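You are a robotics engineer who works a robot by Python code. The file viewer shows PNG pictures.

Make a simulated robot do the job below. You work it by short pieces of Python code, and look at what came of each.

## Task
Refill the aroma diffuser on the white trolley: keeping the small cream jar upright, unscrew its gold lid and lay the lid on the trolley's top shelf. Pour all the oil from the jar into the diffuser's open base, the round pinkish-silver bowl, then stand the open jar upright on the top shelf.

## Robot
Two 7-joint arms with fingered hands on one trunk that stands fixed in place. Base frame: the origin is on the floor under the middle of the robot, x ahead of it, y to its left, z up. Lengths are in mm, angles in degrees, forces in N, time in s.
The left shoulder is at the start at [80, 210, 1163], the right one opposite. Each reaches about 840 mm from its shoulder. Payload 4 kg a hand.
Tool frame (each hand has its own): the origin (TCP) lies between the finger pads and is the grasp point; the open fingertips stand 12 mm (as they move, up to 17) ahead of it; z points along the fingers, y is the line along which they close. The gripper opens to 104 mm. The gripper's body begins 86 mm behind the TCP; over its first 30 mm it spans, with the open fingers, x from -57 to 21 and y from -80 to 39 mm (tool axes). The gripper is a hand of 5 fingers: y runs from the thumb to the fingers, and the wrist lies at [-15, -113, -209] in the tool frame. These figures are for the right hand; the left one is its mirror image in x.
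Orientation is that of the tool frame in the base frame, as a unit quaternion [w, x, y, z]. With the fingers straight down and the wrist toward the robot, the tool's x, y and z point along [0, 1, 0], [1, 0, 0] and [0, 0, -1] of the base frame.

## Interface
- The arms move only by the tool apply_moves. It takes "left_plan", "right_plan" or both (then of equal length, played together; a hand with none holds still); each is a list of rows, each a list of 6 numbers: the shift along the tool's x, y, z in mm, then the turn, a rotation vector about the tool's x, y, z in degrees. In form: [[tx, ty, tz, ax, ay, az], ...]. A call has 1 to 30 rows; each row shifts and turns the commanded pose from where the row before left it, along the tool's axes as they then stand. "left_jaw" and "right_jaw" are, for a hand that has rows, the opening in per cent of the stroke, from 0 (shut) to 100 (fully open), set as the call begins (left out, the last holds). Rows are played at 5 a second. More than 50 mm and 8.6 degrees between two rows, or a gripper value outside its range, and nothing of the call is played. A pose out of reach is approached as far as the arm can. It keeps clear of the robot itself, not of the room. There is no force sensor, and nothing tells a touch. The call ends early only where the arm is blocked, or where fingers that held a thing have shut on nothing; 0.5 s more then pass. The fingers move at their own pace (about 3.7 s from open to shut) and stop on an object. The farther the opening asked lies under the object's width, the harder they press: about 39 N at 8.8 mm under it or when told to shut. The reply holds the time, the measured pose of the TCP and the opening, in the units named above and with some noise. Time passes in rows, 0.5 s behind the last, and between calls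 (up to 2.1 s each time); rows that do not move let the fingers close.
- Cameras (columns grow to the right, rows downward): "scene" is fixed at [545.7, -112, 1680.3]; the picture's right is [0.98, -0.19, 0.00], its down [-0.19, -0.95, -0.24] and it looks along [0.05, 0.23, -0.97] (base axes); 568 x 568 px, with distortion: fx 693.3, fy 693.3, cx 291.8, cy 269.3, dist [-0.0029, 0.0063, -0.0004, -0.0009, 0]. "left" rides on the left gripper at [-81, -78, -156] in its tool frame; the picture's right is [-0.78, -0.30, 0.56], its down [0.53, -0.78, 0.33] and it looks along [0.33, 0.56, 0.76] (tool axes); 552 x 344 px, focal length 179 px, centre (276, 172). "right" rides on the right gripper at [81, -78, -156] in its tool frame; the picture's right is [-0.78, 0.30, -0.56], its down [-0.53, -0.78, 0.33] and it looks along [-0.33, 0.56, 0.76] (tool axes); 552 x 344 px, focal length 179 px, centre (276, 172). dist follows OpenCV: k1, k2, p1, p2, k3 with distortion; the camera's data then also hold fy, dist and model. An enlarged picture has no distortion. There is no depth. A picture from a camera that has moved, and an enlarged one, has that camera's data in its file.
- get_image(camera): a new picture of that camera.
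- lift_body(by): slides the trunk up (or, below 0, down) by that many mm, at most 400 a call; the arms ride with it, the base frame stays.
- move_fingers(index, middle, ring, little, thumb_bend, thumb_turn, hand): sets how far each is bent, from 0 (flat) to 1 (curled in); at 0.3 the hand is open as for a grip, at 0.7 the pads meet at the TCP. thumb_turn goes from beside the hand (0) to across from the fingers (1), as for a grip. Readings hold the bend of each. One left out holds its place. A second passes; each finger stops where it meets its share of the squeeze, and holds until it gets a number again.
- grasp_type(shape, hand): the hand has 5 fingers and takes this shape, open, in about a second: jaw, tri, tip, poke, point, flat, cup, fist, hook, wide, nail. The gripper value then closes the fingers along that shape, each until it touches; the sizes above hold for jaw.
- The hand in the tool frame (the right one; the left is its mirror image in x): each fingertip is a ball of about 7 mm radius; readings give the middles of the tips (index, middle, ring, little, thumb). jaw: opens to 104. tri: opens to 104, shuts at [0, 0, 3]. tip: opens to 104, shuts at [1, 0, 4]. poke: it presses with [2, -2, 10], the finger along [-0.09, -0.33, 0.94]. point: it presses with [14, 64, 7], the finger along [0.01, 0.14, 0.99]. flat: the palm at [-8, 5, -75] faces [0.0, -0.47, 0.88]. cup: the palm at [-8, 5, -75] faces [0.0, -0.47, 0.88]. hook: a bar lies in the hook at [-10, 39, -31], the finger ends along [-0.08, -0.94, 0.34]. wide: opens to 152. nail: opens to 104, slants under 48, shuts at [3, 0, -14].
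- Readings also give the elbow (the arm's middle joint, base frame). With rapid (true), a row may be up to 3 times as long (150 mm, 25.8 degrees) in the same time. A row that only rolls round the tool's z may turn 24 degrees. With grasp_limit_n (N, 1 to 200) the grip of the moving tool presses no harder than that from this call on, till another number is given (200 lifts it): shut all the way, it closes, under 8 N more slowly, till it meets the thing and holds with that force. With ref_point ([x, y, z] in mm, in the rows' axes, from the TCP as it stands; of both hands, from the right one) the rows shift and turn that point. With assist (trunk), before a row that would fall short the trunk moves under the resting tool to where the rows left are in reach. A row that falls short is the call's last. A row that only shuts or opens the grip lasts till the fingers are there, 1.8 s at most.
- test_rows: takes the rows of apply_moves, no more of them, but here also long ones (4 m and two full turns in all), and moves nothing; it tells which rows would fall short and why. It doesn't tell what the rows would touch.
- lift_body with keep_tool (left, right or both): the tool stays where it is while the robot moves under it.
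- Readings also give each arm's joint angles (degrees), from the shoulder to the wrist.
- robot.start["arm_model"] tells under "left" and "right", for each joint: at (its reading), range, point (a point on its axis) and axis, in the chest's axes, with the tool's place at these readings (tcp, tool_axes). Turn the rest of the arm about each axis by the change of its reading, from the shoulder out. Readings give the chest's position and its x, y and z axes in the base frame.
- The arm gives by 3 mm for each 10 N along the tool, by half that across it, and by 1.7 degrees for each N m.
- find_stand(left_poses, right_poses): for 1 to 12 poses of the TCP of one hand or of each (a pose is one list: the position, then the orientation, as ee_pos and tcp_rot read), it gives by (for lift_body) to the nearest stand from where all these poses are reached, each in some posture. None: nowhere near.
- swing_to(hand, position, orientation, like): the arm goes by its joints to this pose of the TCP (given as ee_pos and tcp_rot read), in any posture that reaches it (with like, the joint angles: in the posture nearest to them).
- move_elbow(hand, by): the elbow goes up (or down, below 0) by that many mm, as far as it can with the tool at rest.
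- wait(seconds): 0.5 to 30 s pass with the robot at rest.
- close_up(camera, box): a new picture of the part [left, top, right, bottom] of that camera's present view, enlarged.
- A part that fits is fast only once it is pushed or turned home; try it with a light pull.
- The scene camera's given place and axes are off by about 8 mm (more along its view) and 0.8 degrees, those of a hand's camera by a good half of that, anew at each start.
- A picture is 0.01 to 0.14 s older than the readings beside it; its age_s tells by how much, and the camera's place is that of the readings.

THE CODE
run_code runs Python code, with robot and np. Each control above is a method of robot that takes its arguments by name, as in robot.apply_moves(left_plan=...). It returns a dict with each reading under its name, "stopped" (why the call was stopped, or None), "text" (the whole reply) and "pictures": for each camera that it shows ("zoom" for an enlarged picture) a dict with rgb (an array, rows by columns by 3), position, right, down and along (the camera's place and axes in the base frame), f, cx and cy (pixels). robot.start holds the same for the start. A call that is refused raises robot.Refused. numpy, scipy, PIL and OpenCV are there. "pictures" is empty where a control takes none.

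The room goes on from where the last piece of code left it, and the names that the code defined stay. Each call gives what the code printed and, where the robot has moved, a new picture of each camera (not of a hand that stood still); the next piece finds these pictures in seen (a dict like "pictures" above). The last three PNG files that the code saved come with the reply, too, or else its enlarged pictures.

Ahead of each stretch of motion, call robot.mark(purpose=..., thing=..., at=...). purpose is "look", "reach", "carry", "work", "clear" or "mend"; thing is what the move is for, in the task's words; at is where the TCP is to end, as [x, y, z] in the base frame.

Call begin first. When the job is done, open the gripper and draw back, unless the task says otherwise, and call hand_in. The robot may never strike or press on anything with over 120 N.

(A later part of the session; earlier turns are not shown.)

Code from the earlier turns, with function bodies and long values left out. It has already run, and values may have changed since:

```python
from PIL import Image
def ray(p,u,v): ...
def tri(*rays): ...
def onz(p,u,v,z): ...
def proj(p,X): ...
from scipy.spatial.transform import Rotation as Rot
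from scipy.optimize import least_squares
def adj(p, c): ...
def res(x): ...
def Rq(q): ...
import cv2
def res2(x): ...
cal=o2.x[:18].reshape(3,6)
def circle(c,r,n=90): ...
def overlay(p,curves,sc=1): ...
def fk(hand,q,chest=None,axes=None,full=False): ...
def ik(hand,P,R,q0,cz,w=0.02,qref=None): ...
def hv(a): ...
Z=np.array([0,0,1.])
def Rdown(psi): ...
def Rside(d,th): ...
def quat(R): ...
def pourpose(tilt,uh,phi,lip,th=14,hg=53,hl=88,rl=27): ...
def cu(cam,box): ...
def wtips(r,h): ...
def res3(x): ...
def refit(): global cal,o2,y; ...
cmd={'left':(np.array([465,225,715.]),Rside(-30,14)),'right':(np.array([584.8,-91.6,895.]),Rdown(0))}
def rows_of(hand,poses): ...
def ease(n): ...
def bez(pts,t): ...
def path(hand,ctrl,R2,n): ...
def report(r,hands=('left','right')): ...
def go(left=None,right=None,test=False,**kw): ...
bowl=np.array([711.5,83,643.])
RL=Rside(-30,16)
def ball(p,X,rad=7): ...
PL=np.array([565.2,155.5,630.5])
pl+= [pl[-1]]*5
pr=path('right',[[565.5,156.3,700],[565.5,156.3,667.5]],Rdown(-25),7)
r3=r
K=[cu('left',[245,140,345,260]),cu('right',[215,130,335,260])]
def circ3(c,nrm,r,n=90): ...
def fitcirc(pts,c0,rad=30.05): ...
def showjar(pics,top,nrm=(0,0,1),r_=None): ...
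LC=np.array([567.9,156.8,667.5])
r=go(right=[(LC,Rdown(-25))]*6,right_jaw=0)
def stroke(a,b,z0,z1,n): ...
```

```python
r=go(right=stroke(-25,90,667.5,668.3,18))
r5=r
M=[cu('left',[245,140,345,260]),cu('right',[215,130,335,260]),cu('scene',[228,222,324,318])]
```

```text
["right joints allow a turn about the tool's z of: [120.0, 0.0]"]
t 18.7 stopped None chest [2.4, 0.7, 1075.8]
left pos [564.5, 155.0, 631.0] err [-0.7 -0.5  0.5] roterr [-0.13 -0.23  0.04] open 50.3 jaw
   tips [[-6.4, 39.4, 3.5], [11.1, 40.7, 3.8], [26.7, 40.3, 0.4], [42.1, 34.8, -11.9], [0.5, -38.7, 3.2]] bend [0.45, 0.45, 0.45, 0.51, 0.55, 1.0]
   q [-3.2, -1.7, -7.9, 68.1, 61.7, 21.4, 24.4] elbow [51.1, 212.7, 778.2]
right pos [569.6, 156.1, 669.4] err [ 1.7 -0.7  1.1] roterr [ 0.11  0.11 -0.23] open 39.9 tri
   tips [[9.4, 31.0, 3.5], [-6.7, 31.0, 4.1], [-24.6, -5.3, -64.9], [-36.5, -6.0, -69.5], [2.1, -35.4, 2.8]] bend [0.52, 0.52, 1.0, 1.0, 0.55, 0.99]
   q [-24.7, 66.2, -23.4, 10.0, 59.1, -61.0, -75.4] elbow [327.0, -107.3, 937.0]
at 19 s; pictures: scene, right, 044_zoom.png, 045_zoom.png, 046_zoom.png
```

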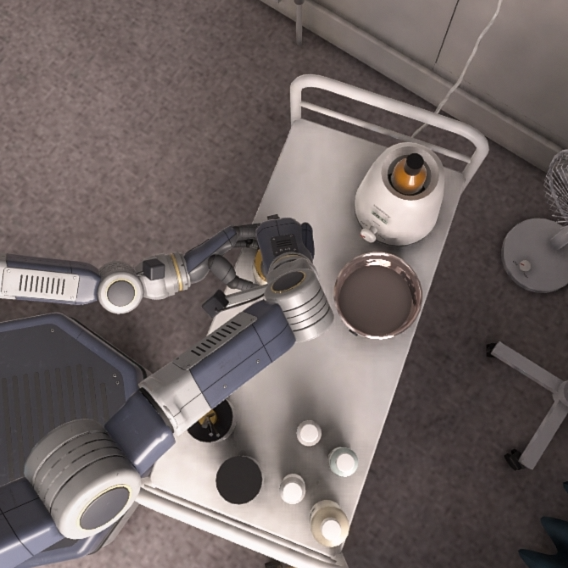

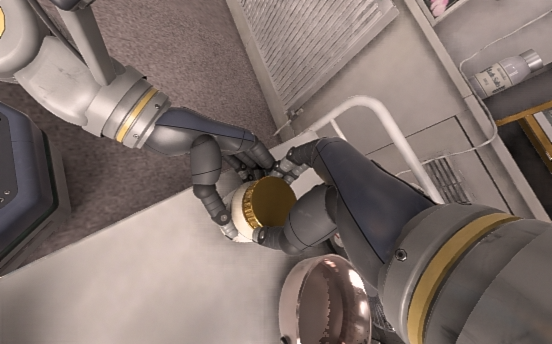

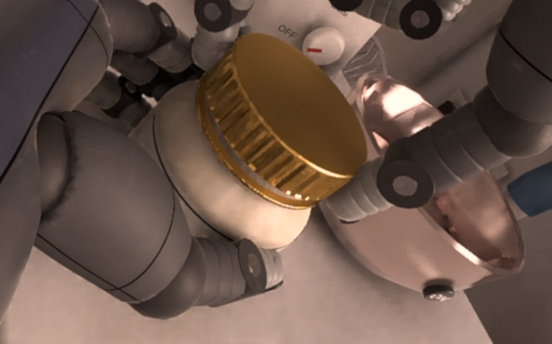

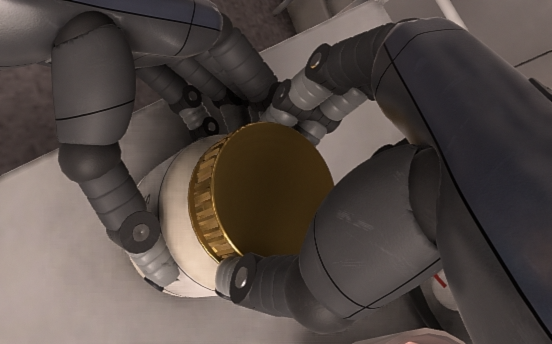

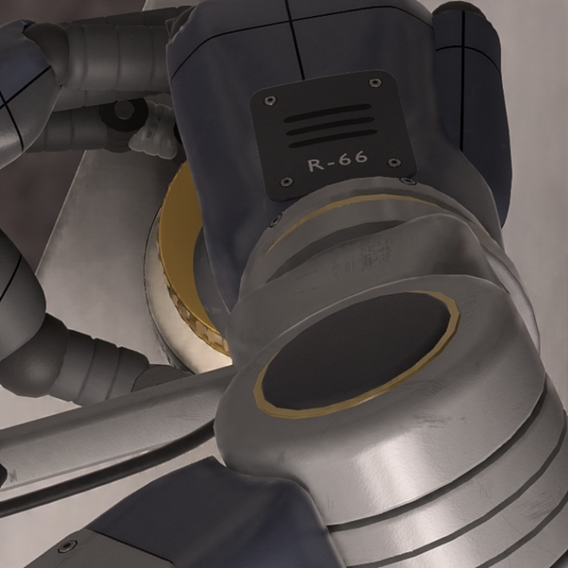

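```python
hold=lambda h,n=1:[cmd[h]]*n
r=go(right=hold('right')+stroke(90,-25,668.3,668.5,12),right_jaw=72)
N0=cu('left',[245,140,345,260])
r=go(right=hold('right',2),right_jaw=0)
r=go(right=stroke(-25,90,668.5,670.0,15))
r6=r
N=[cu('left',[245,140,345,260]),cu('right',[215,130,335,260])]
```

```text
["right joints allow a turn about the tool's z of: [0.0, -110.0]"]
t 22.5 stopped None chest [2.8, 1.5, 1077.0]
left pos [564.7, 155.1, 631.5] err [-0.5 -0.4  1. ] roterr [-0.13 -0.23  0.04] open 50.5 jaw
   tips [[-6.4, 39.4, 3.5], [11.1, 40.7, 3.8], [26.7, 40.3, 0.4], [42.1, 34.8, -11.9], [0.5, -38.7, 3.2]] bend [0.45, 0.45, 0.45, 0.51, 0.55, 1.0]
   q [-3.2, -1.7, -7.8, 67.8, 60.9, 21.4, 25.3] elbow [53.6, 216.4, 777.3]
right pos [566.7, 157.9, 669.3] err [-1.2  1.1  0.8] roterr [-0.12  0.19 -0.16] open 73.5 tri
   tips [[9.1, 45.3, 4.2], [-7.9, 44.9, 4.3], [-24.3, -7.5, -55.1], [-37.7, -8.3, -61.7], [-0.2, -46.3, 2.3]] bend [0.41, 0.41, 0.95, 0.96, 0.43, 0.99]
   q [-41.8, 61.3, -27.8, 20.4, -13.0, -73.5, 85.5] elbow [276.0, -47.7, 916.9]
["right joints allow a turn about the tool's z of: [0.0, -110.0]"]
t 24.4 stopped None chest [2.7, 1.5, 1077.0]
left pos [565.0, 155.3, 631.5] err [-0.2 -0.2  1. ] roterr [-0.09 -0.17  0.22] open 50.7 jaw
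   tips [[-6.4, 39.4, 3.5], [11.1, 40.7, 3.8], [26.7, 40.3, 0.4], [42.1, 34.8, -11.9], [0.5, -38.7, 3.2]] bend [0.45, 0.45, 0.45, 0.51, 0.55, 1.0]
   q [-3.2, -1.6, -7.8, 67.7, 61.0, 21.5, 25.2] elbow [53.6, 216.4, 777.3]
right pos [566.3, 157.9, 669.3] err [-1.6  1.1  0.8] roterr [ 0.07  0.32 -0.07] open 42.8 tri
   tips [[9.6, 33.1, 3.7], [-8.5, 33.1, 3.5], [-24.9, -6.6, -63.4], [-36.6, -8.3, -67.2], [-0.8, -34.1, 2.6]] bend [0.5, 0.5, 1.0, 1.0, 0.55, 1.0]
   q [-41.7, 61.3, -27.8, 20.4, -12.9, -73.5, 85.3] elbow [276.0, -47.7, 916.9]
["right joints allow a turn about the tool's z of: [120.0, 0.0]"]
t 27.8 stopped None chest [2.8, 0.5, 1076.7]
left pos [564.9, 155.5, 631.4] err [-0.3  0.   0.9] roterr [0.04 0.06 0.12] open 50.5 jaw
   tips [[-6.2, 39.6, 3.6], [11.1, 40.7, 3.8], [28.3, 40.1, -0.6], [42.1, 34.8, -11.9], [0.0, -37.6, 2.4]] bend [0.45, 0.45, 0.45, 0.51, 0.55, 0.99]
   q [-3.2, -1.7, -7.8, 68.0, 61.4, 21.5, 24.7] elbow [50.3, 215.8, 775.4]
right pos [568.3, 156.3, 670.2] err [ 0.4 -0.5  0.2] roterr [-0.11  0.23  0.11] open 42.6 tri
   tips [[9.3, 33.9, 3.7], [-8.8, 33.2, 4.0], [-24.9, -4.6, -66.1], [-37.0, -4.3, -70.1], [0.9, -34.6, 2.9]] bend [0.49, 0.5, 1.0, 1.0, 0.55, 1.0]
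   q [-24.6, 66.4, -24.5, 10.0, 60.1, -61.4, -75.4] elbow [324.9, -107.3, 939.9]
at 28 s; pictures: scene, 049_zoom.png, 052_zoom.png, 053_zoom.png
```

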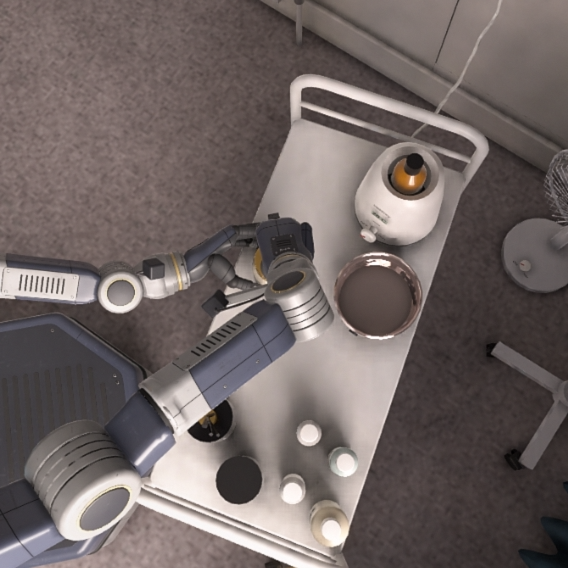

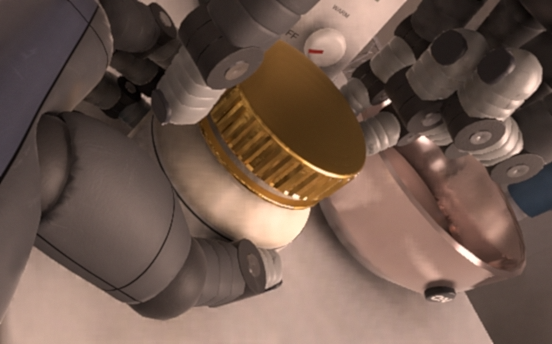

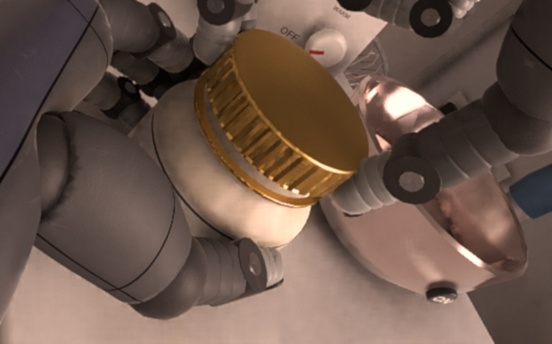

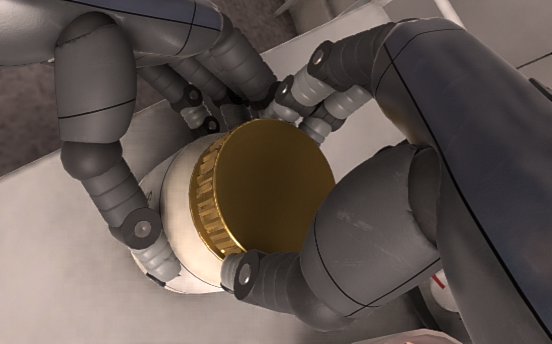

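```python
r=go(right=hold('right')+stroke(90,-25,670.0,670.7,12),right_jaw=72)
r=go(right=hold('right',2),right_jaw=0)
O0=cu('left',[245,140,345,260])
r=go(right=stroke(-25,90,670.7,672.2,15)+stroke(90,90,672.2,676.2,2))
r7=r
O=[cu('left',[245,140,345,260]),cu('right',[215,130,335,260])]
```

```text
["right joints allow a turn about the tool's z of: [10.0, -110.0]"]
t 31.6 stopped None chest [0.9, 1.4, 1077.2]
left pos [564.7, 155.1, 631.5] err [-0.5 -0.4  1. ] roterr [-0.12 -0.16  0.07] open 50.5 jaw
   tips [[-6.2, 39.6, 3.6], [11.1, 40.7, 3.8], [28.3, 40.1, -0.6], [42.1, 34.8, -11.9], [0.0, -37.6, 2.4]] bend [0.45, 0.45, 0.45, 0.51, 0.55, 0.99]
   q [-3.2, -1.7, -7.8, 67.7, 60.7, 21.5, 25.4] elbow [52.9, 213.0, 779.4]
right pos [568.7, 156.1, 670.7] err [ 0.8 -0.7  0. ] roterr [0.19 0.12 0.09] open 77.3 tri
   tips [[9.2, 44.9, 4.7], [-8.6, 43.1, 3.6], [-24.4, -6.9, -55.2], [-36.2, -8.8, -61.5], [0.0, -45.8, 3.6]] bend [0.41, 0.41, 0.95, 0.96, 0.4, 0.99]
   q [-41.1, 61.2, -29.5, 21.1, -11.4, -73.6, 85.4] elbow [279.1, -47.7, 916.7]
["right joints allow a turn about the tool's z of: [10.0, -110.0]"]
t 33.5 stopped None chest [0.9, 1.4, 1077.2]
left pos [564.6, 155.1, 631.5] err [-0.6 -0.4  1. ] roterr [-0.12 -0.16  0.07] open 50.5 jaw
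   tips [[-6.2, 39.6, 3.6], [11.1, 40.7, 3.8], [27.7, 39.9, -0.3], [42.1, 34.8, -11.9], [0.1, -38.0, 2.9]] bend [0.45, 0.45, 0.45, 0.51, 0.55, 1.0]
   q [-3.2, -1.7, -7.8, 67.7, 60.7, 21.5, 25.3] elbow [49.0, 216.2, 779.6]
right pos [568.4, 156.4, 670.4] err [ 0.5 -0.4 -0.3] roterr [0.19 0.12 0.25] open 41.3 tri
   tips [[10.5, 30.5, 4.0], [-9.5, 32.7, 4.2], [-25.3, -6.8, -61.4], [-36.2, -7.5, -67.1], [0.7, -36.0, 3.0]] bend [0.51, 0.51, 0.99, 1.0, 0.55, 0.99]
   q [-41.2, 61.2, -29.5, 21.0, -11.3, -73.6, 85.3] elbow [279.1, -47.7, 916.7]
["right joints allow a turn about the tool's z of: [120.0, 0.0]"]
t 37.3 stopped None chest [2.7, 0.3, 1074.9]
left pos [566.3, 156.5, 631.7] err [1.1 1.  1.2] roterr [-0.16 -0.22 -0.11] open 50.4 jaw
   tips [[-6.2, 39.6, 3.6], [11.1, 40.7, 3.8], [26.8, 39.8, 1.0], [42.1, 34.8, -11.9], [0.1, -38.0, 2.9]] bend [0.45, 0.45, 0.45, 0.51, 0.55, 1.0]
   q [-3.2, -1.7, -7.8, 68.0, 61.4, 21.3, 24.7] elbow [48.6, 217.5, 778.0]
right pos [567.0, 155.8, 674.2] err [-0.9 -1.  -2. ] roterr [-0.23  0.11  0.11] open 40.5 tri
   tips [[10.5, 30.5, 4.0], [-9.5, 32.7, 4.2], [-25.1, -4.4, -64.6], [-37.8, -5.7, -69.6], [0.0, -34.6, 2.9]] bend [0.51, 0.51, 1.0, 1.0, 0.55, 1.0]
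   q [-23.9, 65.6, -26.3, 12.5, 60.7, -62.1, -73.9] elbow [325.8, -110.0, 935.8]
at 37 s; pictures: scene, right, 057_zoom.png, 059_zoom.png, 060_zoom.png
```

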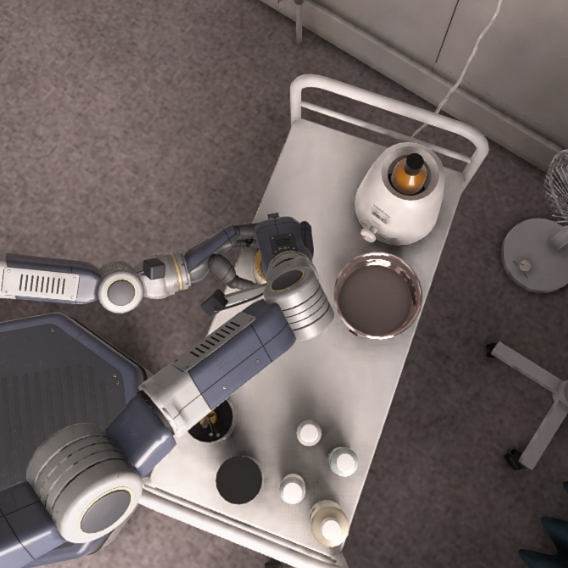

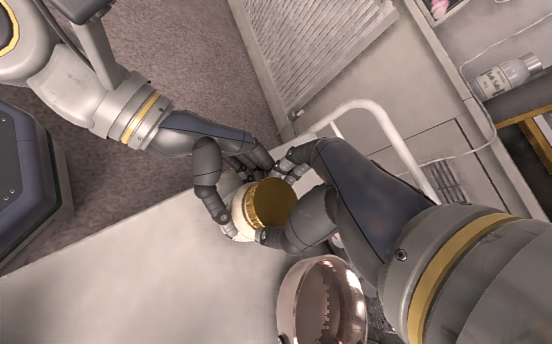

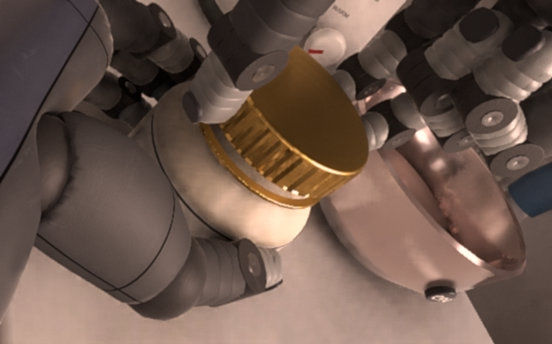

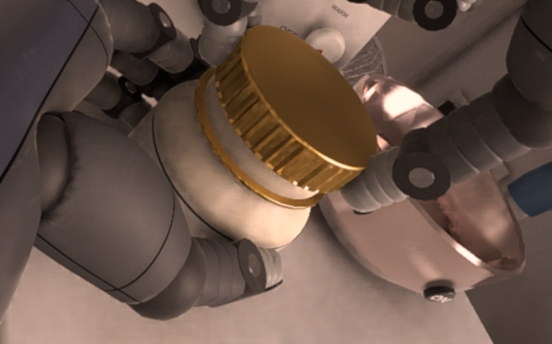

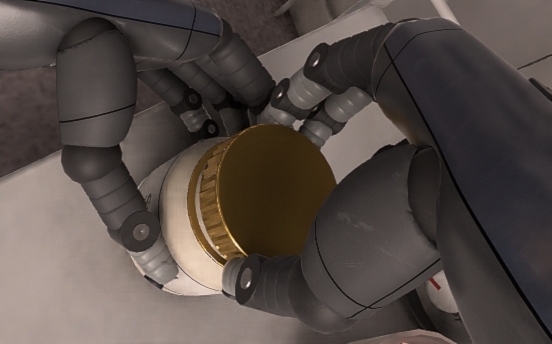

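```python
tiles=[cv2.resize(p['rgb'][10:260,140:400],None,fx=2,fy=2,interpolation=cv2.INTER_CUBIC) for p in (M[0],N[0],O0,O[0])]
Image.fromarray(np.vstack([np.hstack(tiles[:2]),np.hstack(tiles[2:])])).save('cmp.png')
x=fitcirc([(2,O[0],265,25),(2,O[0],376,146),(2,O[0],355,169),(2,O[0],241,52),(1,O[1],268,124),(1,O[1],217,190),(1,O[1],335,180)],[567,156,677])
x=fitcirc([(2,N[0],257,29),(2,N[0],368,150),(2,N[0],347,172),(2,N[0],233,55),(1,N[1],268,119),(1,N[1],215,186),(1,N[1],335,176)],[567,156,674])
```

```text
centre [567.77 156.59 677.84] tilt [1.39 0.05] [ 0.3  -0.03 -0.29  0.02 -0.39  0.24 -0.26]
centre [567.3  158.03 674.54] tilt [-0.09  0.04] [ 0.47 -0.01 -0.41 -0.02 -0.54  0.33 -0.38]
at 37 s; pictures: cmp.png
```

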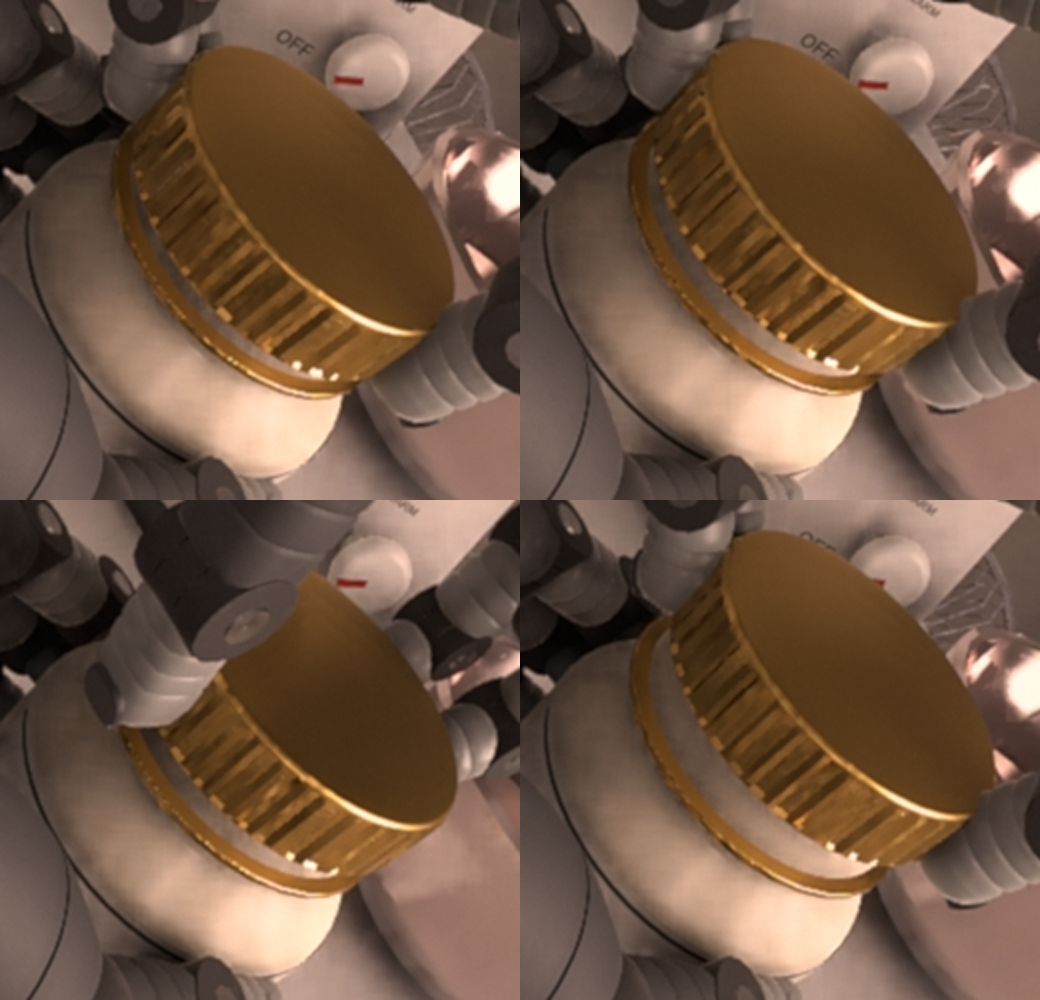

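```python
robot.mark(purpose='carry',thing='gold lid',at=[560,45,592])
r=go(right=path('right',[[LC[0],LC[1],700]],Rdown(88),5))
r8=r
Q=[cu('left',[255,130,355,250]),cu('right',[215,150,315,260])]
```

```text
["right joints allow a turn about the tool's z of: [120.0, -10.0]"]
t 38.6 stopped None chest [2.6, 0.1, 1074.9]
left pos [564.8, 155.1, 631.1] err [-0.4 -0.4  0.6] roterr [-0.12 -0.16  0.07] open 50.4 jaw
   tips [[-6.2, 39.6, 3.6], [11.1, 40.7, 3.8], [26.8, 39.8, 1.0], [42.1, 34.8, -11.9], [0.1, -38.0, 2.9]] bend [0.45, 0.45, 0.45, 0.51, 0.55, 1.0]
   q [-3.2, -1.8, -7.8, 68.1, 61.2, 21.3, 24.9] elbow [49.7, 215.3, 776.8]
right pos [567.3, 156.3, 699.1] err [-0.6 -0.5 -0.9] roterr [-0.23  0.23  0.28] open 40.5 tri
   tips [[8.7, 31.4, 4.3], [-10.3, 30.4, 4.1], [-25.1, -4.4, -64.6], [-37.8, -5.7, -69.6], [0.0, -34.6, 2.9]] bend [0.52, 0.51, 1.0, 1.0, 0.55, 1.0]
   q [-21.7, 63.6, -27.6, 21.8, 58.2, -65.1, -66.1] elbow [325.9, -122.7, 927.0]
at 39 s; pictures: scene, right, 063_zoom.png, 064_zoom.png
```

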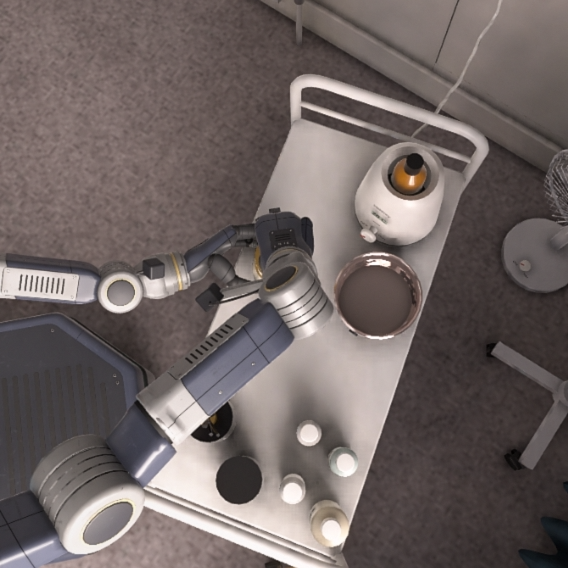

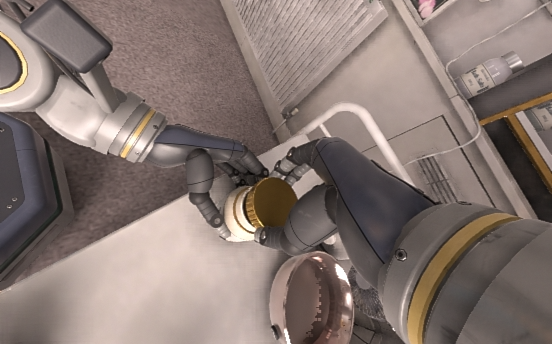

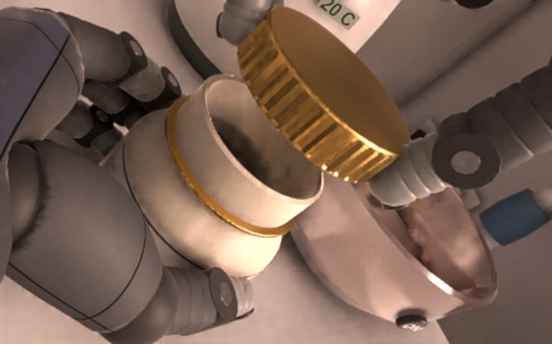

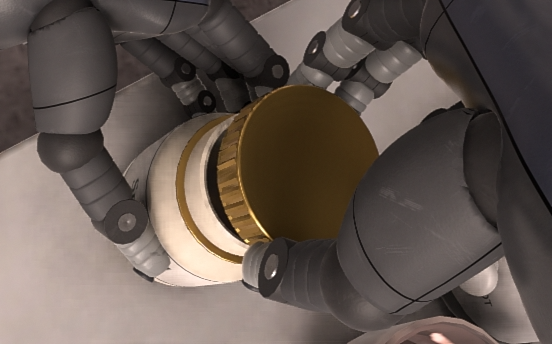

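```python
x=fitcirc([(2,Q[0],281,7),(2,Q[0],410,135),(2,Q[0],395,155),(2,Q[0],267,20),(2,Q[0],316,102),(2,Q[0],360,58),(1,Q[1],300,85),(1,Q[1],238,165),(1,Q[1],378,150)],[567,156,702])
n=np.array([x[3],x[4],1]);p=adj(Q[0],cal[2])
Image.fromarray(overlay(p,[circ3(x[:3],n,30),circ3(x[:3]-n*14,n,30.3),circ3([567.5,156.8,669.5],Z,27),np.vstack([ball(p,X) for X in wtips(r8,'right')])],2)).save('ov0.png')
print(wtips(r8,'right'))
reeds=[(np.array([433,-51,666.]),np.array(t,float)) for t in ([459,-58,805],[461,-84,805],[444,-70,805])]
def segd(a,b,c,d):
    A=a+np.outer(np.linspace(0,1,25),b-a);Bb=c+np.outer(np.linspace(0,1,25),d-c)
    return np.linalg.norm(A[:,None]-Bb[None],axis=2).min()
camL=cmd['left'][0]+cmd['left'][1]@[-81,-78,-156]
P0=cmd['right'][0];spot=np.array([560,45.])
pr=[]
for t in ease(18):
    a=min(1,t/0.8);a=1-(1-a)**1.5
    pr.append((bez([P0,[566,120,722],[*spot,730],[*spot,680],[*spot,600]],t),Rdown(88-98*a)))
q=np.array(r8['right_joint angles'])
for P,R in pr:
    q,e=ik('right',P,R,q,1075);pts=fk('right',q,[2.5,.5,1075],full=True)[2]
    print(P.round(),round(e,1),'elb',pts[3].round(),'reed',min(min(segd(pts[4],pts[5],*s_),segd(pts[3],pts[4],*s_),segd(pts[5],P,*s_)) for s_ in reeds).round(),'cam-cam',np.linalg.norm(P+R@[81,-78,-156]-camL).round(),'wr-cam',np.linalg.norm(pts[5]-camL).round())
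go(right=pr,test=True);
```

```text
centre [569.67 156.03 701.74] tilt [-0.59  0.4 ] [-0.74  0.45  0.44 -0.31  0.19 -0.2   1.34 -0.49  0.77]
[[559.53 187.93 694.71]
 [578.49 186.36 694.84]
 [592.52 151.4  763.62]
 [605.19 149.74 768.57]
 [566.25 121.7  696.34]]
[568. 155. 701.] 0.0 elb [ 324. -125.  922.] reed 122.0 cam-cam 142.0 wr-cam 250.0
[568. 152. 703.] 0.0 elb [ 319. -136.  909.] reed 116.0 cam-cam 140.0 wr-cam 247.0
[567. 145. 706.] 0.0 elb [ 311. -149.  893.] reed 110.0 cam-cam 137.0 wr-cam 244.0
[567. 135. 709.] 0.0 elb [ 300. -160.  877.] reed 106.0 cam-cam 134.0 wr-cam 239.0
[566. 124. 713.] 0.0 elb [ 288. -169.  862.] reed 104.0 cam-cam 132.0 wr-cam 235.0
[565. 110. 714.] 0.0 elb [ 275. -174.  850.] reed 106.0 cam-cam 130.0 wr-cam 230.0
[564.  96. 714.] 0.0 elb [ 264. -175.  840.] reed 109.0 cam-cam 129.0 wr-cam 224.0
[563.  83. 712.] 0.0 elb [ 255. -174.  834.] reed 111.0 cam-cam 127.0 wr-cam 216.0
[562.  71. 706.] 0.0 elb [ 249. -172.  830.] reed 112.0 cam-cam 124.0 wr-cam 206.0
[561.  61. 696.] 0.0 elb [ 244. -168.  827.] reed 112.0 cam-cam 120.0 wr-cam 194.0
[561.  54. 684.] 0.0 elb [ 241. -165.  826.] reed 110.0 cam-cam 115.0 wr-cam 180.0
[560.  49. 669.] 0.0 elb [ 239. -162.  825.] reed 106.0 cam-cam 109.0 wr-cam 165.0
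[560.  47. 653.] 0.0 elb [ 237. -162.  823.] reed 101.0 cam-cam 101.0 wr-cam 152.0
[560.  46. 637.] 0.0 elb [ 234. -163.  821.] reed 95.0 cam-cam 93.0 wr-cam 142.0
[560.  45. 623.] 0.0 elb [ 232. -163.  820.] reed 91.0 cam-cam 87.0 wr-cam 133.0
[560.  45. 611.] 0.0 elb [ 231. -162.  820.] reed 89.0 cam-cam 84.0 wr-cam 126.0
[560.  45. 603.] 0.0 elb [ 231. -162.  820.] reed 88.0 cam-cam 83.0 wr-cam 122.0
[560.  45. 600.] 0.0 elb [ 231. -162.  820.] reed 88.0 cam-cam 83.0 wr-cam 120.0
right_plan 18 16.2 11.2
every row is in reach
right fingertips at the last pose, as now bent (base frame): [[592.0, 48.0, 596.0], [589.0, 30.0, 596.0], [550.0, 21.0, 665.0], [548.0, 9.0, 670.0], [525.0, 51.0, 597.0]]
at 39 s; pictures: scene, ov0.png
```

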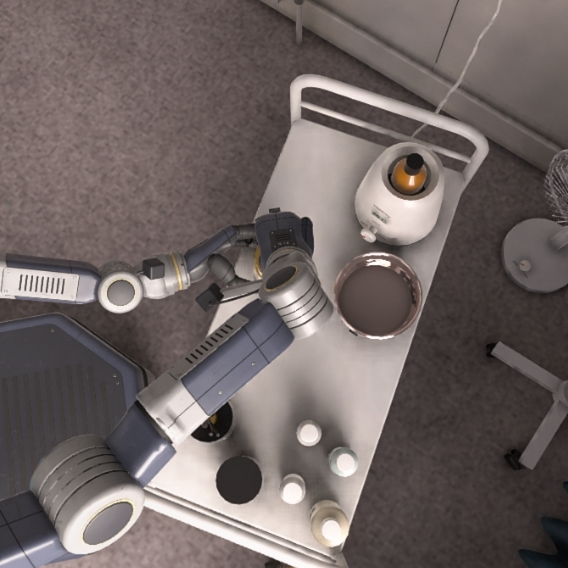

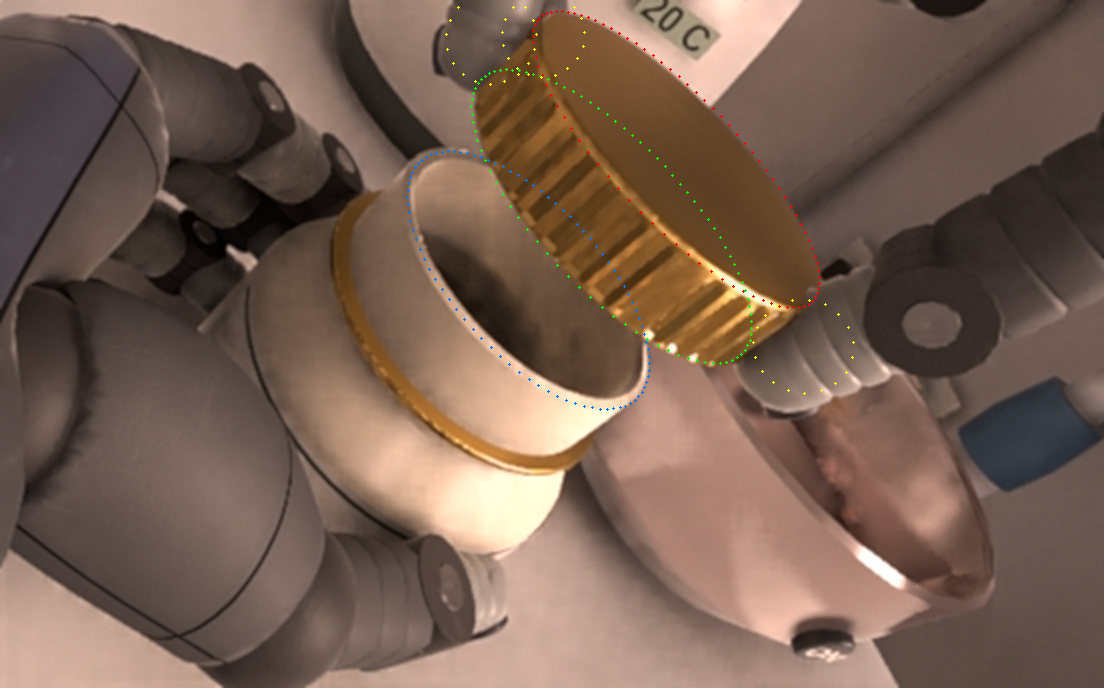

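```python
pr=[]
for t in ease(19):
    a=min(1,t/0.8);a=1-(1-a)**1.5
    pr.append((bez([P0,[566,120,722],[*spot,730],[*spot,670],[*spot,592]],t),Rdown(88-98*a)))
r=go(right=pr)
r9=r
U=[cu('left',[270,220,400,330]),cu('right',[215,150,315,260]),cu('scene',[228,222,324,318])]
```

```text
Traceback (most recent call last):
  File "code28", line 6, in <module>
    r=go(right=pr)
  File "code16", line 30, in go
    r=robot.apply_moves(**a,**kw)
Refused: row 5 steps farther than a row can; nothing moved
at 39 s; pictures: scene
```

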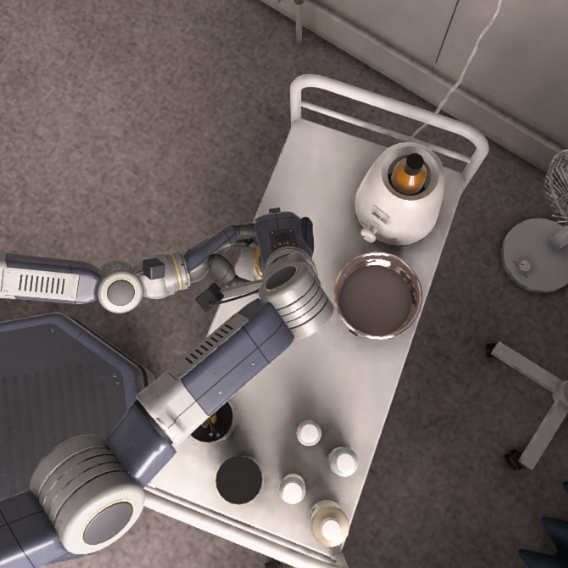

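```python
pr=[]
for t in ease(24):
    a=min(1,t/0.8);a=1-(1-a)**1.5
    pr.append((bez([P0,[566,120,722],[*spot,730],[*spot,670],[*spot,592]],t),Rdown(88-98*a)))
print(np.abs(np.array(rows_of('right',pr))).max(0))
r=go(right=pr)
r9=r
U=[cu('left',[270,220,400,330]),cu('right',[215,150,315,260]),cu('scene',[228,222,324,318])]
```

```text
[ 8.33  8.53 12.61  0.    0.    8.4 ]
["right joints allow a turn about the tool's z of: [50.0, -110.0]"]
t 43.6 stopped None chest [1.1, 0.3, 1075.5]
left pos [564.3, 154.8, 631.2] err [-0.9 -0.7  0.7] roterr [-0.07 -0.24 -0.05] open 50.4 jaw
   tips [[-6.2, 39.6, 3.6], [11.1, 40.7, 3.8], [26.8, 40.4, -0.7], [42.1, 34.8, -11.9], [-0.9, -38.7, 3.2]] bend [0.45, 0.45, 0.45, 0.51, 0.55, 0.99]
   q [-3.2, -1.7, -7.8, 67.9, 61.1, 21.3, 25.0] elbow [49.7, 215.3, 776.8]
right pos [560.2, 46.1, 597.3] err [0.2 1.1 5.3] roterr [ 0.05 -0.41  0.18] open 40.0 tri
   tips [[9.7, 29.8, 4.4], [-5.9, 31.0, 4.5], [-25.1, -4.4, -64.6], [-37.8, -5.7, -69.6], [-0.9, -37.2, 2.6]] bend [0.52, 0.51, 1.0, 1.0, 0.55, 1.0]
   q [-19.9, 35.2, -31.8, 52.1, -15.7, -63.7, 64.4] elbow [231.4, -166.7, 822.8]
at 44 s; pictures: scene, right, 071_zoom.png, 072_zoom.png, 073_zoom.png
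```

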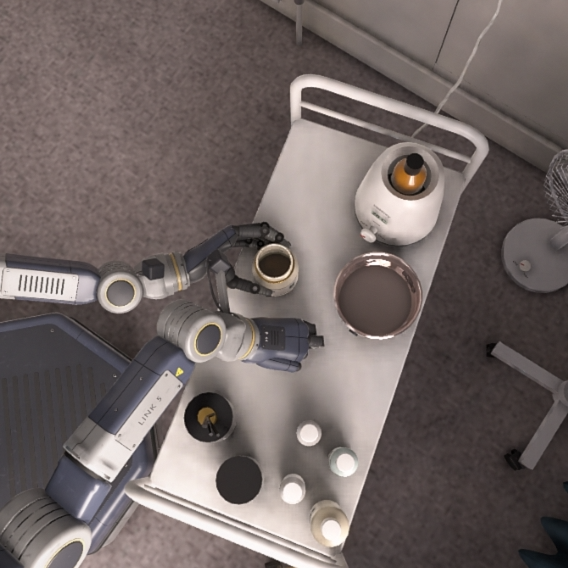

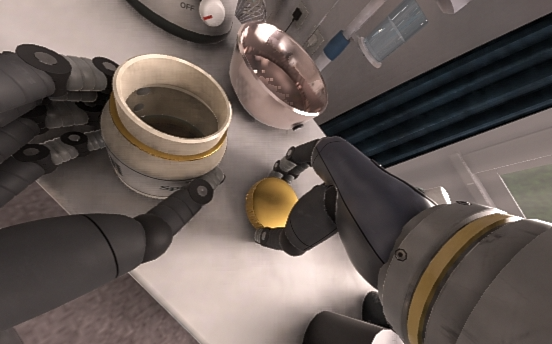

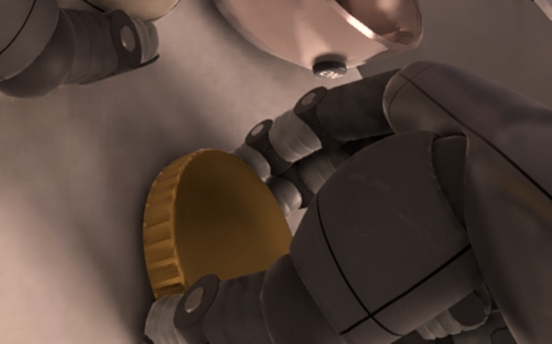

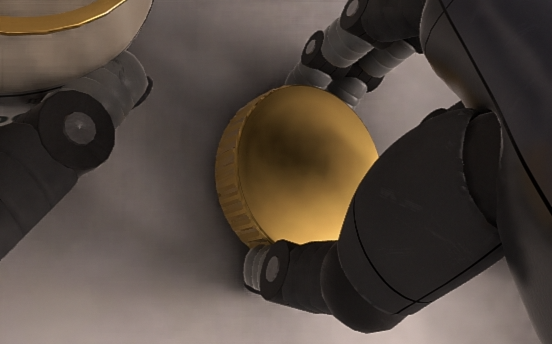

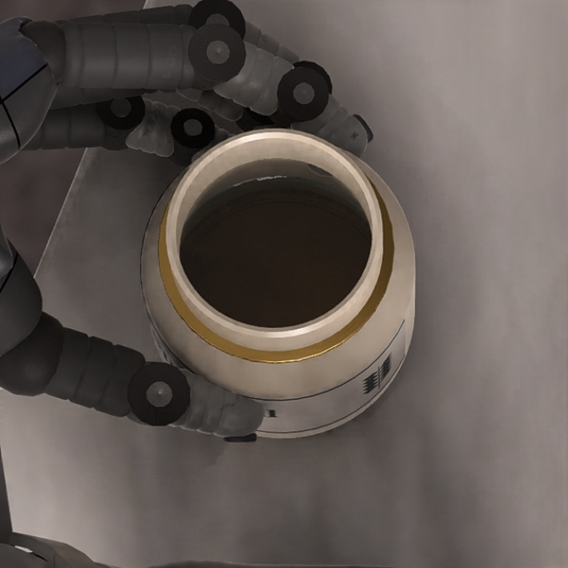

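```python
V=[cu('right',[80,45,250,205]),cu('left',[255,135,355,245]),cu('right',[220,15,340,135])]
```

```text
at 44 s; pictures: 075_zoom.png, 076_zoom.png, 077_zoom.png
```

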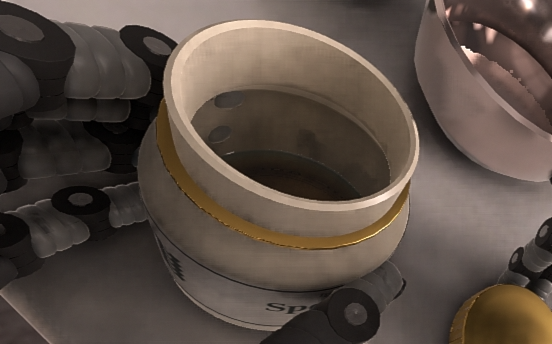

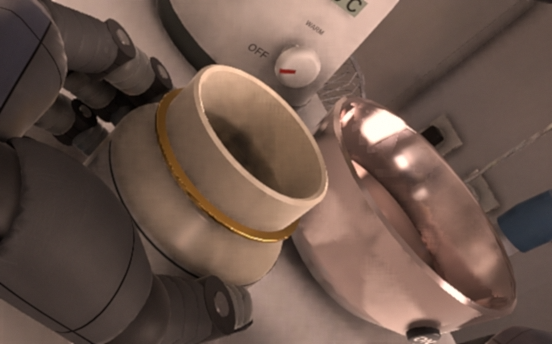

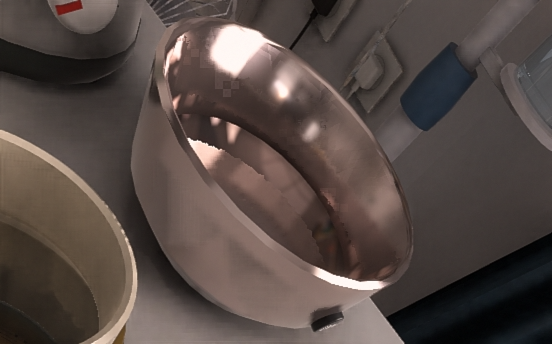

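```python
xm=fitcirc([(1,V[0],163,75),(1,V[0],240,20),(1,V[0],418,140),(1,V[0],335,211),(1,V[0],230,178),(2,V[1],217,64),(2,V[1],328,180),(2,V[1],305,205),(2,V[1],195,90),(0,U[2],165,235),(0,U[2],383,235),(0,U[2],274,128),(0,U[2],274,338)],[567,156,670],27.3)
for uv in ((235,153),(300,156),(350,181)):
    o_,d_=ray(adj(V[0],cal[1]),*uv);a=d_[:2]@d_[:2];b=2*(o_[:2]-xm[:2])@d_[:2];c=((o_[:2]-xm[:2])**2).sum()-33.5**2
    print('oil',o_+d_*(-b+np.sqrt(b*b-4*a*c))/2/a)
P0,R0=cmd['right']
pr=[(P0+[0,0,4],R0)]*3
for t in ease(14):
    pr.append((bez([P0+[0,0,4],[*spot,740],[570,30,830],[645,-110,830]],t),Rdown(-10+55*t**1.5)))
q=np.array(r9['right_joint angles']);mins=[]
for P,R in pr:
    q,e=ik('right',P,R,q,1075);pts=fk('right',q,[2.5,.5,1075],full=True)[2]
    mins.append([min(min(segd(pts[4],pts[5],*s_),segd(pts[3],pts[4],*s_),segd(pts[5],P,*s_)) for s_ in reeds),np.linalg.norm(P+R@[81,-78,-156]-camL),pts[3][2],-e])
mins=np.array(mins).min(0);print(mins,np.abs(np.array(rows_of('right',pr))).max(0))
if mins[0]>80 and mins[1]>75 and mins[2]>800:
    robot.mark(purpose='clear',thing='gold lid',at=[645,-110,830])
    r=go(right=pr,right_jaw=76);r10=r
    W=[cu('scene',[215,215,375,375])]
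```

```text
centre [565.81 156.73 669.08] tilt [1.26 0.34] [-0.27 -0.16  0.18 -0.06 -0.47  0.18 -0.    0.18  0.36  0.56  0.2   0.47  0.19]
oil [587.4  182.34 602.64]
oil [598.55 163.8  603.63]
oil [596.47 143.25 606.21]
[ 86.31  82.69 821.31  -0.  ] [28.23  6.16 32.29  0.    0.    6.82]
["right joints allow a turn about the tool's z of: [140.0, -50.0]"]
t 48.1 stopped None chest [2.4, -0.8, 1076.6]
left pos [564.6, 154.7, 631.3] err [-0.6 -0.8  0.8] roterr [ 0.09 -0.29 -0.07] open 50.4 jaw
   tips [[-6.2, 39.6, 3.6], [11.1, 40.7, 3.8], [27.2, 39.7, -0.1], [42.1, 34.8, -11.9], [-0.4, -38.1, 2.5]] bend [0.45, 0.45, 0.45, 0.51, 0.55, 1.0]
   q [-3.2, -1.8, -7.8, 68.0, 61.0, 21.4, 25.0] elbow [49.7, 215.3, 776.8]
right pos [645.8, -107.4, 827.9] err [ 0.8  2.6 -2.1] roterr [-0.19  0.45 -0.18] open 80.6 tri
   tips [[9.1, 46.2, 3.7], [-8.4, 46.4, 3.8], [-24.7, -7.1, -57.0], [-36.6, -8.2, -62.3], [0.2, -47.9, 3.1]] bend [0.39, 0.39, 0.95, 0.96, 0.39, 0.99]
   q [10.0, 57.0, -22.6, 61.4, 40.0, -83.0, -30.0] elbow [316.4, -256.3, 897.6]
at 48 s; pictures: scene, right, 079_zoom.png
```

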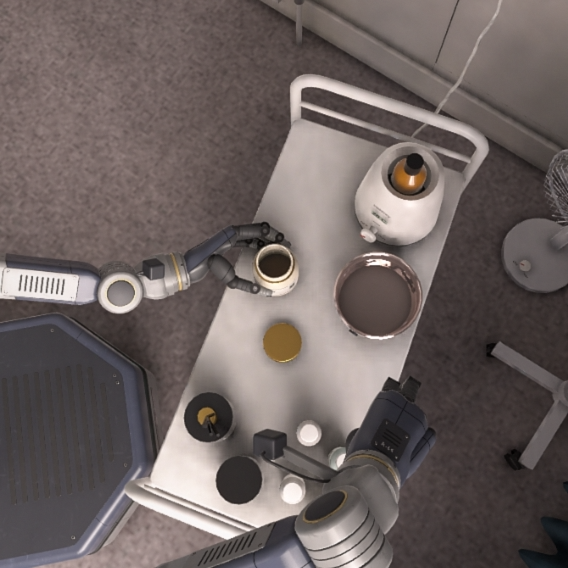

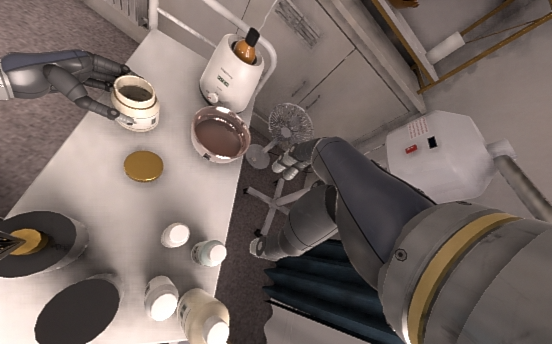

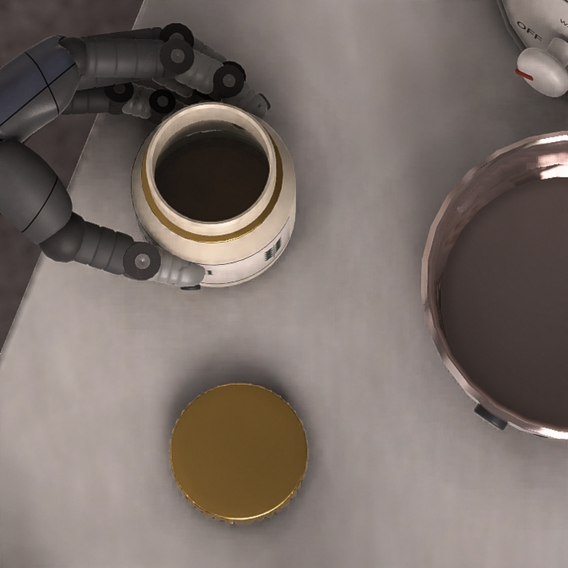

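```python
mouth=np.array([566.3,156.6,669.3]);u0=hv(-78);lip0=mouth+27*u0
PL0,RL0=cmd['left']
def jarpose(lip,tilt,yaw):
    T=Rot.from_rotvec(Z*np.radians(yaw)).as_matrix()@Rot.from_rotvec(np.cross(Z,u0)*np.radians(tilt)).as_matrix()
    return np.array(lip,float)+T@(PL0-lip0),T@RL0
jp=np.vstack([circle([*mouth[:2],z],rr,25) for z,rr in((582,34),(587,36),(600,36),(612,36),(625,36),(637,36),(646,33),(655,30),(662,27.3),(669.3,27.3))])
jp_t=(jp-PL0)@RL0
HS=np.array([[0,-38,3,8],[0,-42,-22,10],[0,-48,-55,12],[-2,-36,-80,18],[-5,-20,-105,16],[-6,40,4,8],[-8,45,-14,9],[-10,45,-38,10],[-13,22,-75,12],[11,41,4,8],[9,55,-38,10],[28,40,0,8],[28,52,-42,10],[42,35,-12,8],[46,42,-52,10],[47,18,-82,12],[15,-40,-113,43],[15,-75,-160,40],[15,-113,-209,58],[-85,-85,-166,30],[-50,-80,-165,15]],float)
rimpts=np.vstack([circle([*bowl[:2],z],rr,120) for z,rr in((645,67.5),(645,62),(630,68),(615,67),(600,64))])
warm=np.vstack([circle([782,238,z],rr,72) for z,rr in((590,72),(620,72),(650,69),(665,67),(680,65),(695,61),(710,57),(725,52),(733,44),(750,22),(780,12))]+[np.array([[711,178,632],[722,172,640],[716,176,646]])])
others=np.vstack([a+np.outer(np.linspace(0,1,20),b-a) for a,b in reeds]+[circle([433,-51,z],rr,30) for z,rr in((655,39),(620,39),(668,15))]+[circle([573,-100,z],rr,20) for z,rr in((684,14),(660,21),(630,21),(600,21))]+[circle([612,-144,z],rr,20) for z,rr in((700,14),(670,23),(630,23))]+[circle([560,46,598],rr,20) for rr in (30,15)])
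from scipy.spatial import cKDTree
trees=[cKDTree(x_) for x_ in(rimpts,warm,others)]
def clear(P,R):
    A=np.vstack([jp_t,HS[:,:3]])@R.T+P;rad=np.r_[np.zeros(len(jp_t)),HS[:,3]]
    return [round(float((t_.query(A)[0]-rad).min())) for t_ in trees]+[round(float((A[:,2]-rad).min()-582))]
from scipy.interpolate import PchipInterpolator as PC
LP=np.array([700,89.])
def carry(t):
    tilt=60*np.clip((t-0.3)/0.7,0,1)**1.5
    return jarpose(bez([lip0,lip0+[0,0,75],[600,125,770],[685,94,735],[*LP,694]],t),tilt,0),tilt
ts=ease(20)
pc=[carry(t)[0] for t in ts]
for t in ts: (P,R),ti=carry(t);print(round(ti),P.round(),clear(P,R))
hz=PC([60,75,90,110,140],[694,679,668,662,662]);yw=PC([60,85,110,140],[0,-2,-9,-16]);ly=PC([60,90,110,140],[89,89,92,95]);lx=PC([60,90,110,140],[700,700,701,705])
def pour(ti): return jarpose([lx(ti),ly(ti),hz(ti)],ti,float(yw(ti)))
q=np.array(r['left_joint angles'])
for ti in range(60,141,10):
    P,R=pour(ti);q,e=ik('left',P,R,q,1076);print(ti,P.round(),clear(P,R),q,round(e,1))
go(left=pc+[pour(t) for t in range(68,141,8)],test=True);
```

```text
0 [565. 155. 633.] [59, 111, 46, 2]
0 [565. 155. 639.] [59, 110, 46, 8]
0 [566. 155. 648.] [58, 110, 46, 17]
0 [567. 155. 658.] [57, 109, 48, 28]
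0 [570. 154. 670.] [55, 106, 52, 40]
0 [574. 153. 681.] [51, 102, 58, 51]
0 [580. 152. 691.] [44, 98, 63, 60]
1 [589. 150. 699.] [38, 91, 69, 68]
5 [599. 149. 705.] [33, 84, 76, 72]
9 [611. 148. 710.] [27, 75, 83, 74]
15 [624. 146. 712.] [21, 64, 90, 74]
21 [637. 145. 712.] [16, 52, 97, 73]
28 [650. 143. 711.] [11, 41, 104, 70]
34 [662. 141. 709.] [8, 32, 104, 68]
41 [672. 139. 706.] [6, 25, 96, 66]
47 [679. 137. 703.] [4, 19, 91, 64]
52 [684. 136. 701.] [5, 16, 85, 63]
56 [687. 135. 699.] [6, 14, 80, 62]
59 [689. 135. 698.] [7, 13, 77, 62]
60 [689. 134. 697.] [7, 12, 75, 62]
60 [689. 134. 697.] [7, 12, 75, 62] [-19.23  25.35   0.26  54.78  93.11  39.57 -67.15] 0.0
70 [690. 133. 695.] [7, 14, 65, 65] [-19.81  26.8   -1.06  51.77  89.75  42.44 -72.67] 0.0
80 [691. 131. 694.] [11, 17, 56, 70] [-20.17  28.19  -2.52  48.69  86.31  44.51 -78.15] 0.0
90 [693. 127. 694.] [11, 21, 45, 74] [-20.32  29.41  -4.16  45.76  82.77  45.85 -83.55] 0.0
100 [695. 124. 696.] [14, 24, 38, 77] [-19.48  29.79  -6.2   44.09  78.66  45.01 -88.81] 0.0
110 [698. 119. 700.] [19, 26, 39, 70] [-18.4   29.99  -8.48  42.69  74.14  44.   -93.58] 0.0
120 [700. 114. 704.] [26, 33, 42, 53] [-17.67  30.44 -10.77  40.86  69.68  43.85 -98.13] 0.0
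130 [702. 107. 707.] [32, 40, 24, 34] [ -16.9    31.06  -13.36   38.43   64.91   44.11 -101.96] 0.0
140 [704. 100. 709.] [38, 49, 4, 17] [ -16.16   31.9   -16.18   35.32   60.03   44.86 -105.26] 0.0
left_plan 30 13.6 8.4
every row is in reach
left fingertips at the last pose, as now bent (base frame): [[733.0, 75.0, 722.0], [730.0, 83.0, 736.0], [724.0, 89.0, 752.0], [710.0, 91.0, 764.0], [682.0, 125.0, 690.0]]
at 48 s; pictures: scene
```

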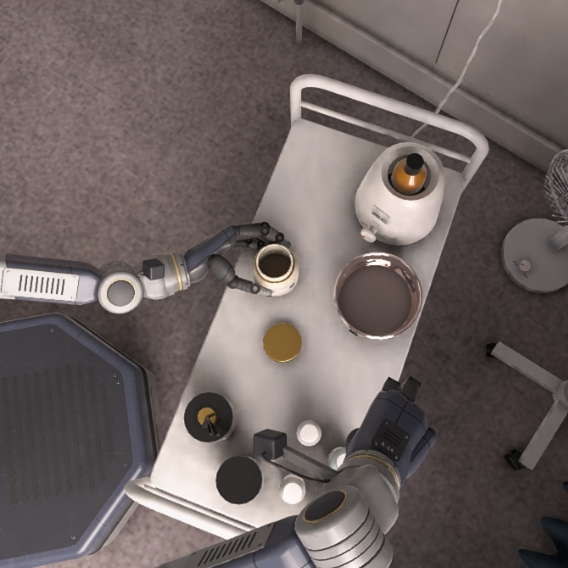

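```python
u0=hv(-70);lip0=mouth+27*u0
LP=np.array([701,86.])
def carry(t):
    tilt=60*np.clip((t-0.3)/0.7,0,1)**1.5
    return jarpose(bez([lip0,lip0+[0,0,85],[600,125,790],[685,92,748],[*LP,702]],t),tilt,-3*t),tilt
ts=ease(20)
pc=[carry(t)[0] for t in ts]
print(np.array([clear(*p) for p in pc]).T)
hz=PC([60,75,90,110,140],[702,685,672,664,664]);yw=PC([60,85,110,140],[-3,-8,-15,-23]);ly=PC([60,90,110,140],[86,88,92,95]);lx=PC([60,90,110,140],[701,701,704,708])
q=np.array(r['left_joint angles'])
for ti in range(60,141,10):
    P,R=pour(ti);q,e=ik('left',P,R,q,1076);print(ti,P.round(),clear(P,R),q,round(e,1),(P+R@[15,-113,-209]).round())
go(left=pc+[pour(t) for t in range(68,141,8)],test=True);
```

```text
[[ 59  59  58  57  55  51  47  43  40  37  32  28  23  18  15  13  11  10  10  10]
 [111 110 110 109 106 104 100  96  90  82  73  63  53  44  37  31  27  24  23  23]
 [ 46  46  46  50  55  63  70  78  85  92  97 102 108 113 104  93  84  78  73  72]
 [  2   9  20  32  46  59  70  80  85  88  88  87  84  80  77  74  72  71  71  70]]
60 [686. 130. 705.] [10, 23, 72, 70] [-15.91  26.91  -5.95  59.48 112.56  44.47 -83.73] 0.0 [476.  71. 800.]
70 [688. 130. 702.] [13, 22, 63, 72] [-16.25  28.53  -7.53  56.47 109.88  46.25 -89.84] 0.0 [480.  61. 796.]
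80 [690. 128. 699.] [16, 23, 54, 75] [-16.54  30.08  -9.3   53.23 106.83  47.55 -95.44] 0.0 [484.  52. 790.]
90 [692. 126. 698.] [18, 24, 46, 81] [ -16.78   31.48  -11.28   49.96  103.5    48.43 -100.66] 0.0 [486.  43. 783.]
100 [696. 123. 699.] [20, 25, 40, 81] [ -16.72   32.72  -13.48   46.81   99.9    48.54 -105.59] 0.0 [488.  36. 775.]
110 [700. 119. 702.] [24, 26, 31, 82] [ -16.61   33.87  -15.88   43.7    96.     48.56 -110.07] 0.0 [489.  31. 767.]
120 [703. 114. 706.] [31, 32, 29, 73] [ -16.65   34.86  -18.44   40.74   91.95   48.9  -114.22] 0.0 [488.  25. 758.]
130 [705. 107. 709.] [37, 39, 27, 53] [ -16.65   35.77  -21.34   37.37   87.5    49.39 -117.46] 0.0 [486.  21. 746.]
140 [707. 100. 711.] [43, 48, 25, 33] [ -16.68   36.68  -24.57   33.48   82.78   50.18 -119.87] 0.0 [484.  19. 732.]
left_plan 30 13.8 8.3
every row is in reach
left fingertips at the last pose, as now bent (base frame): [[740.0, 79.0, 721.0], [737.0, 86.0, 736.0], [732.0, 92.0, 752.0], [718.0, 92.0, 765.0], [680.0, 122.0, 695.0]]
at 48 s; pictures: scene
```

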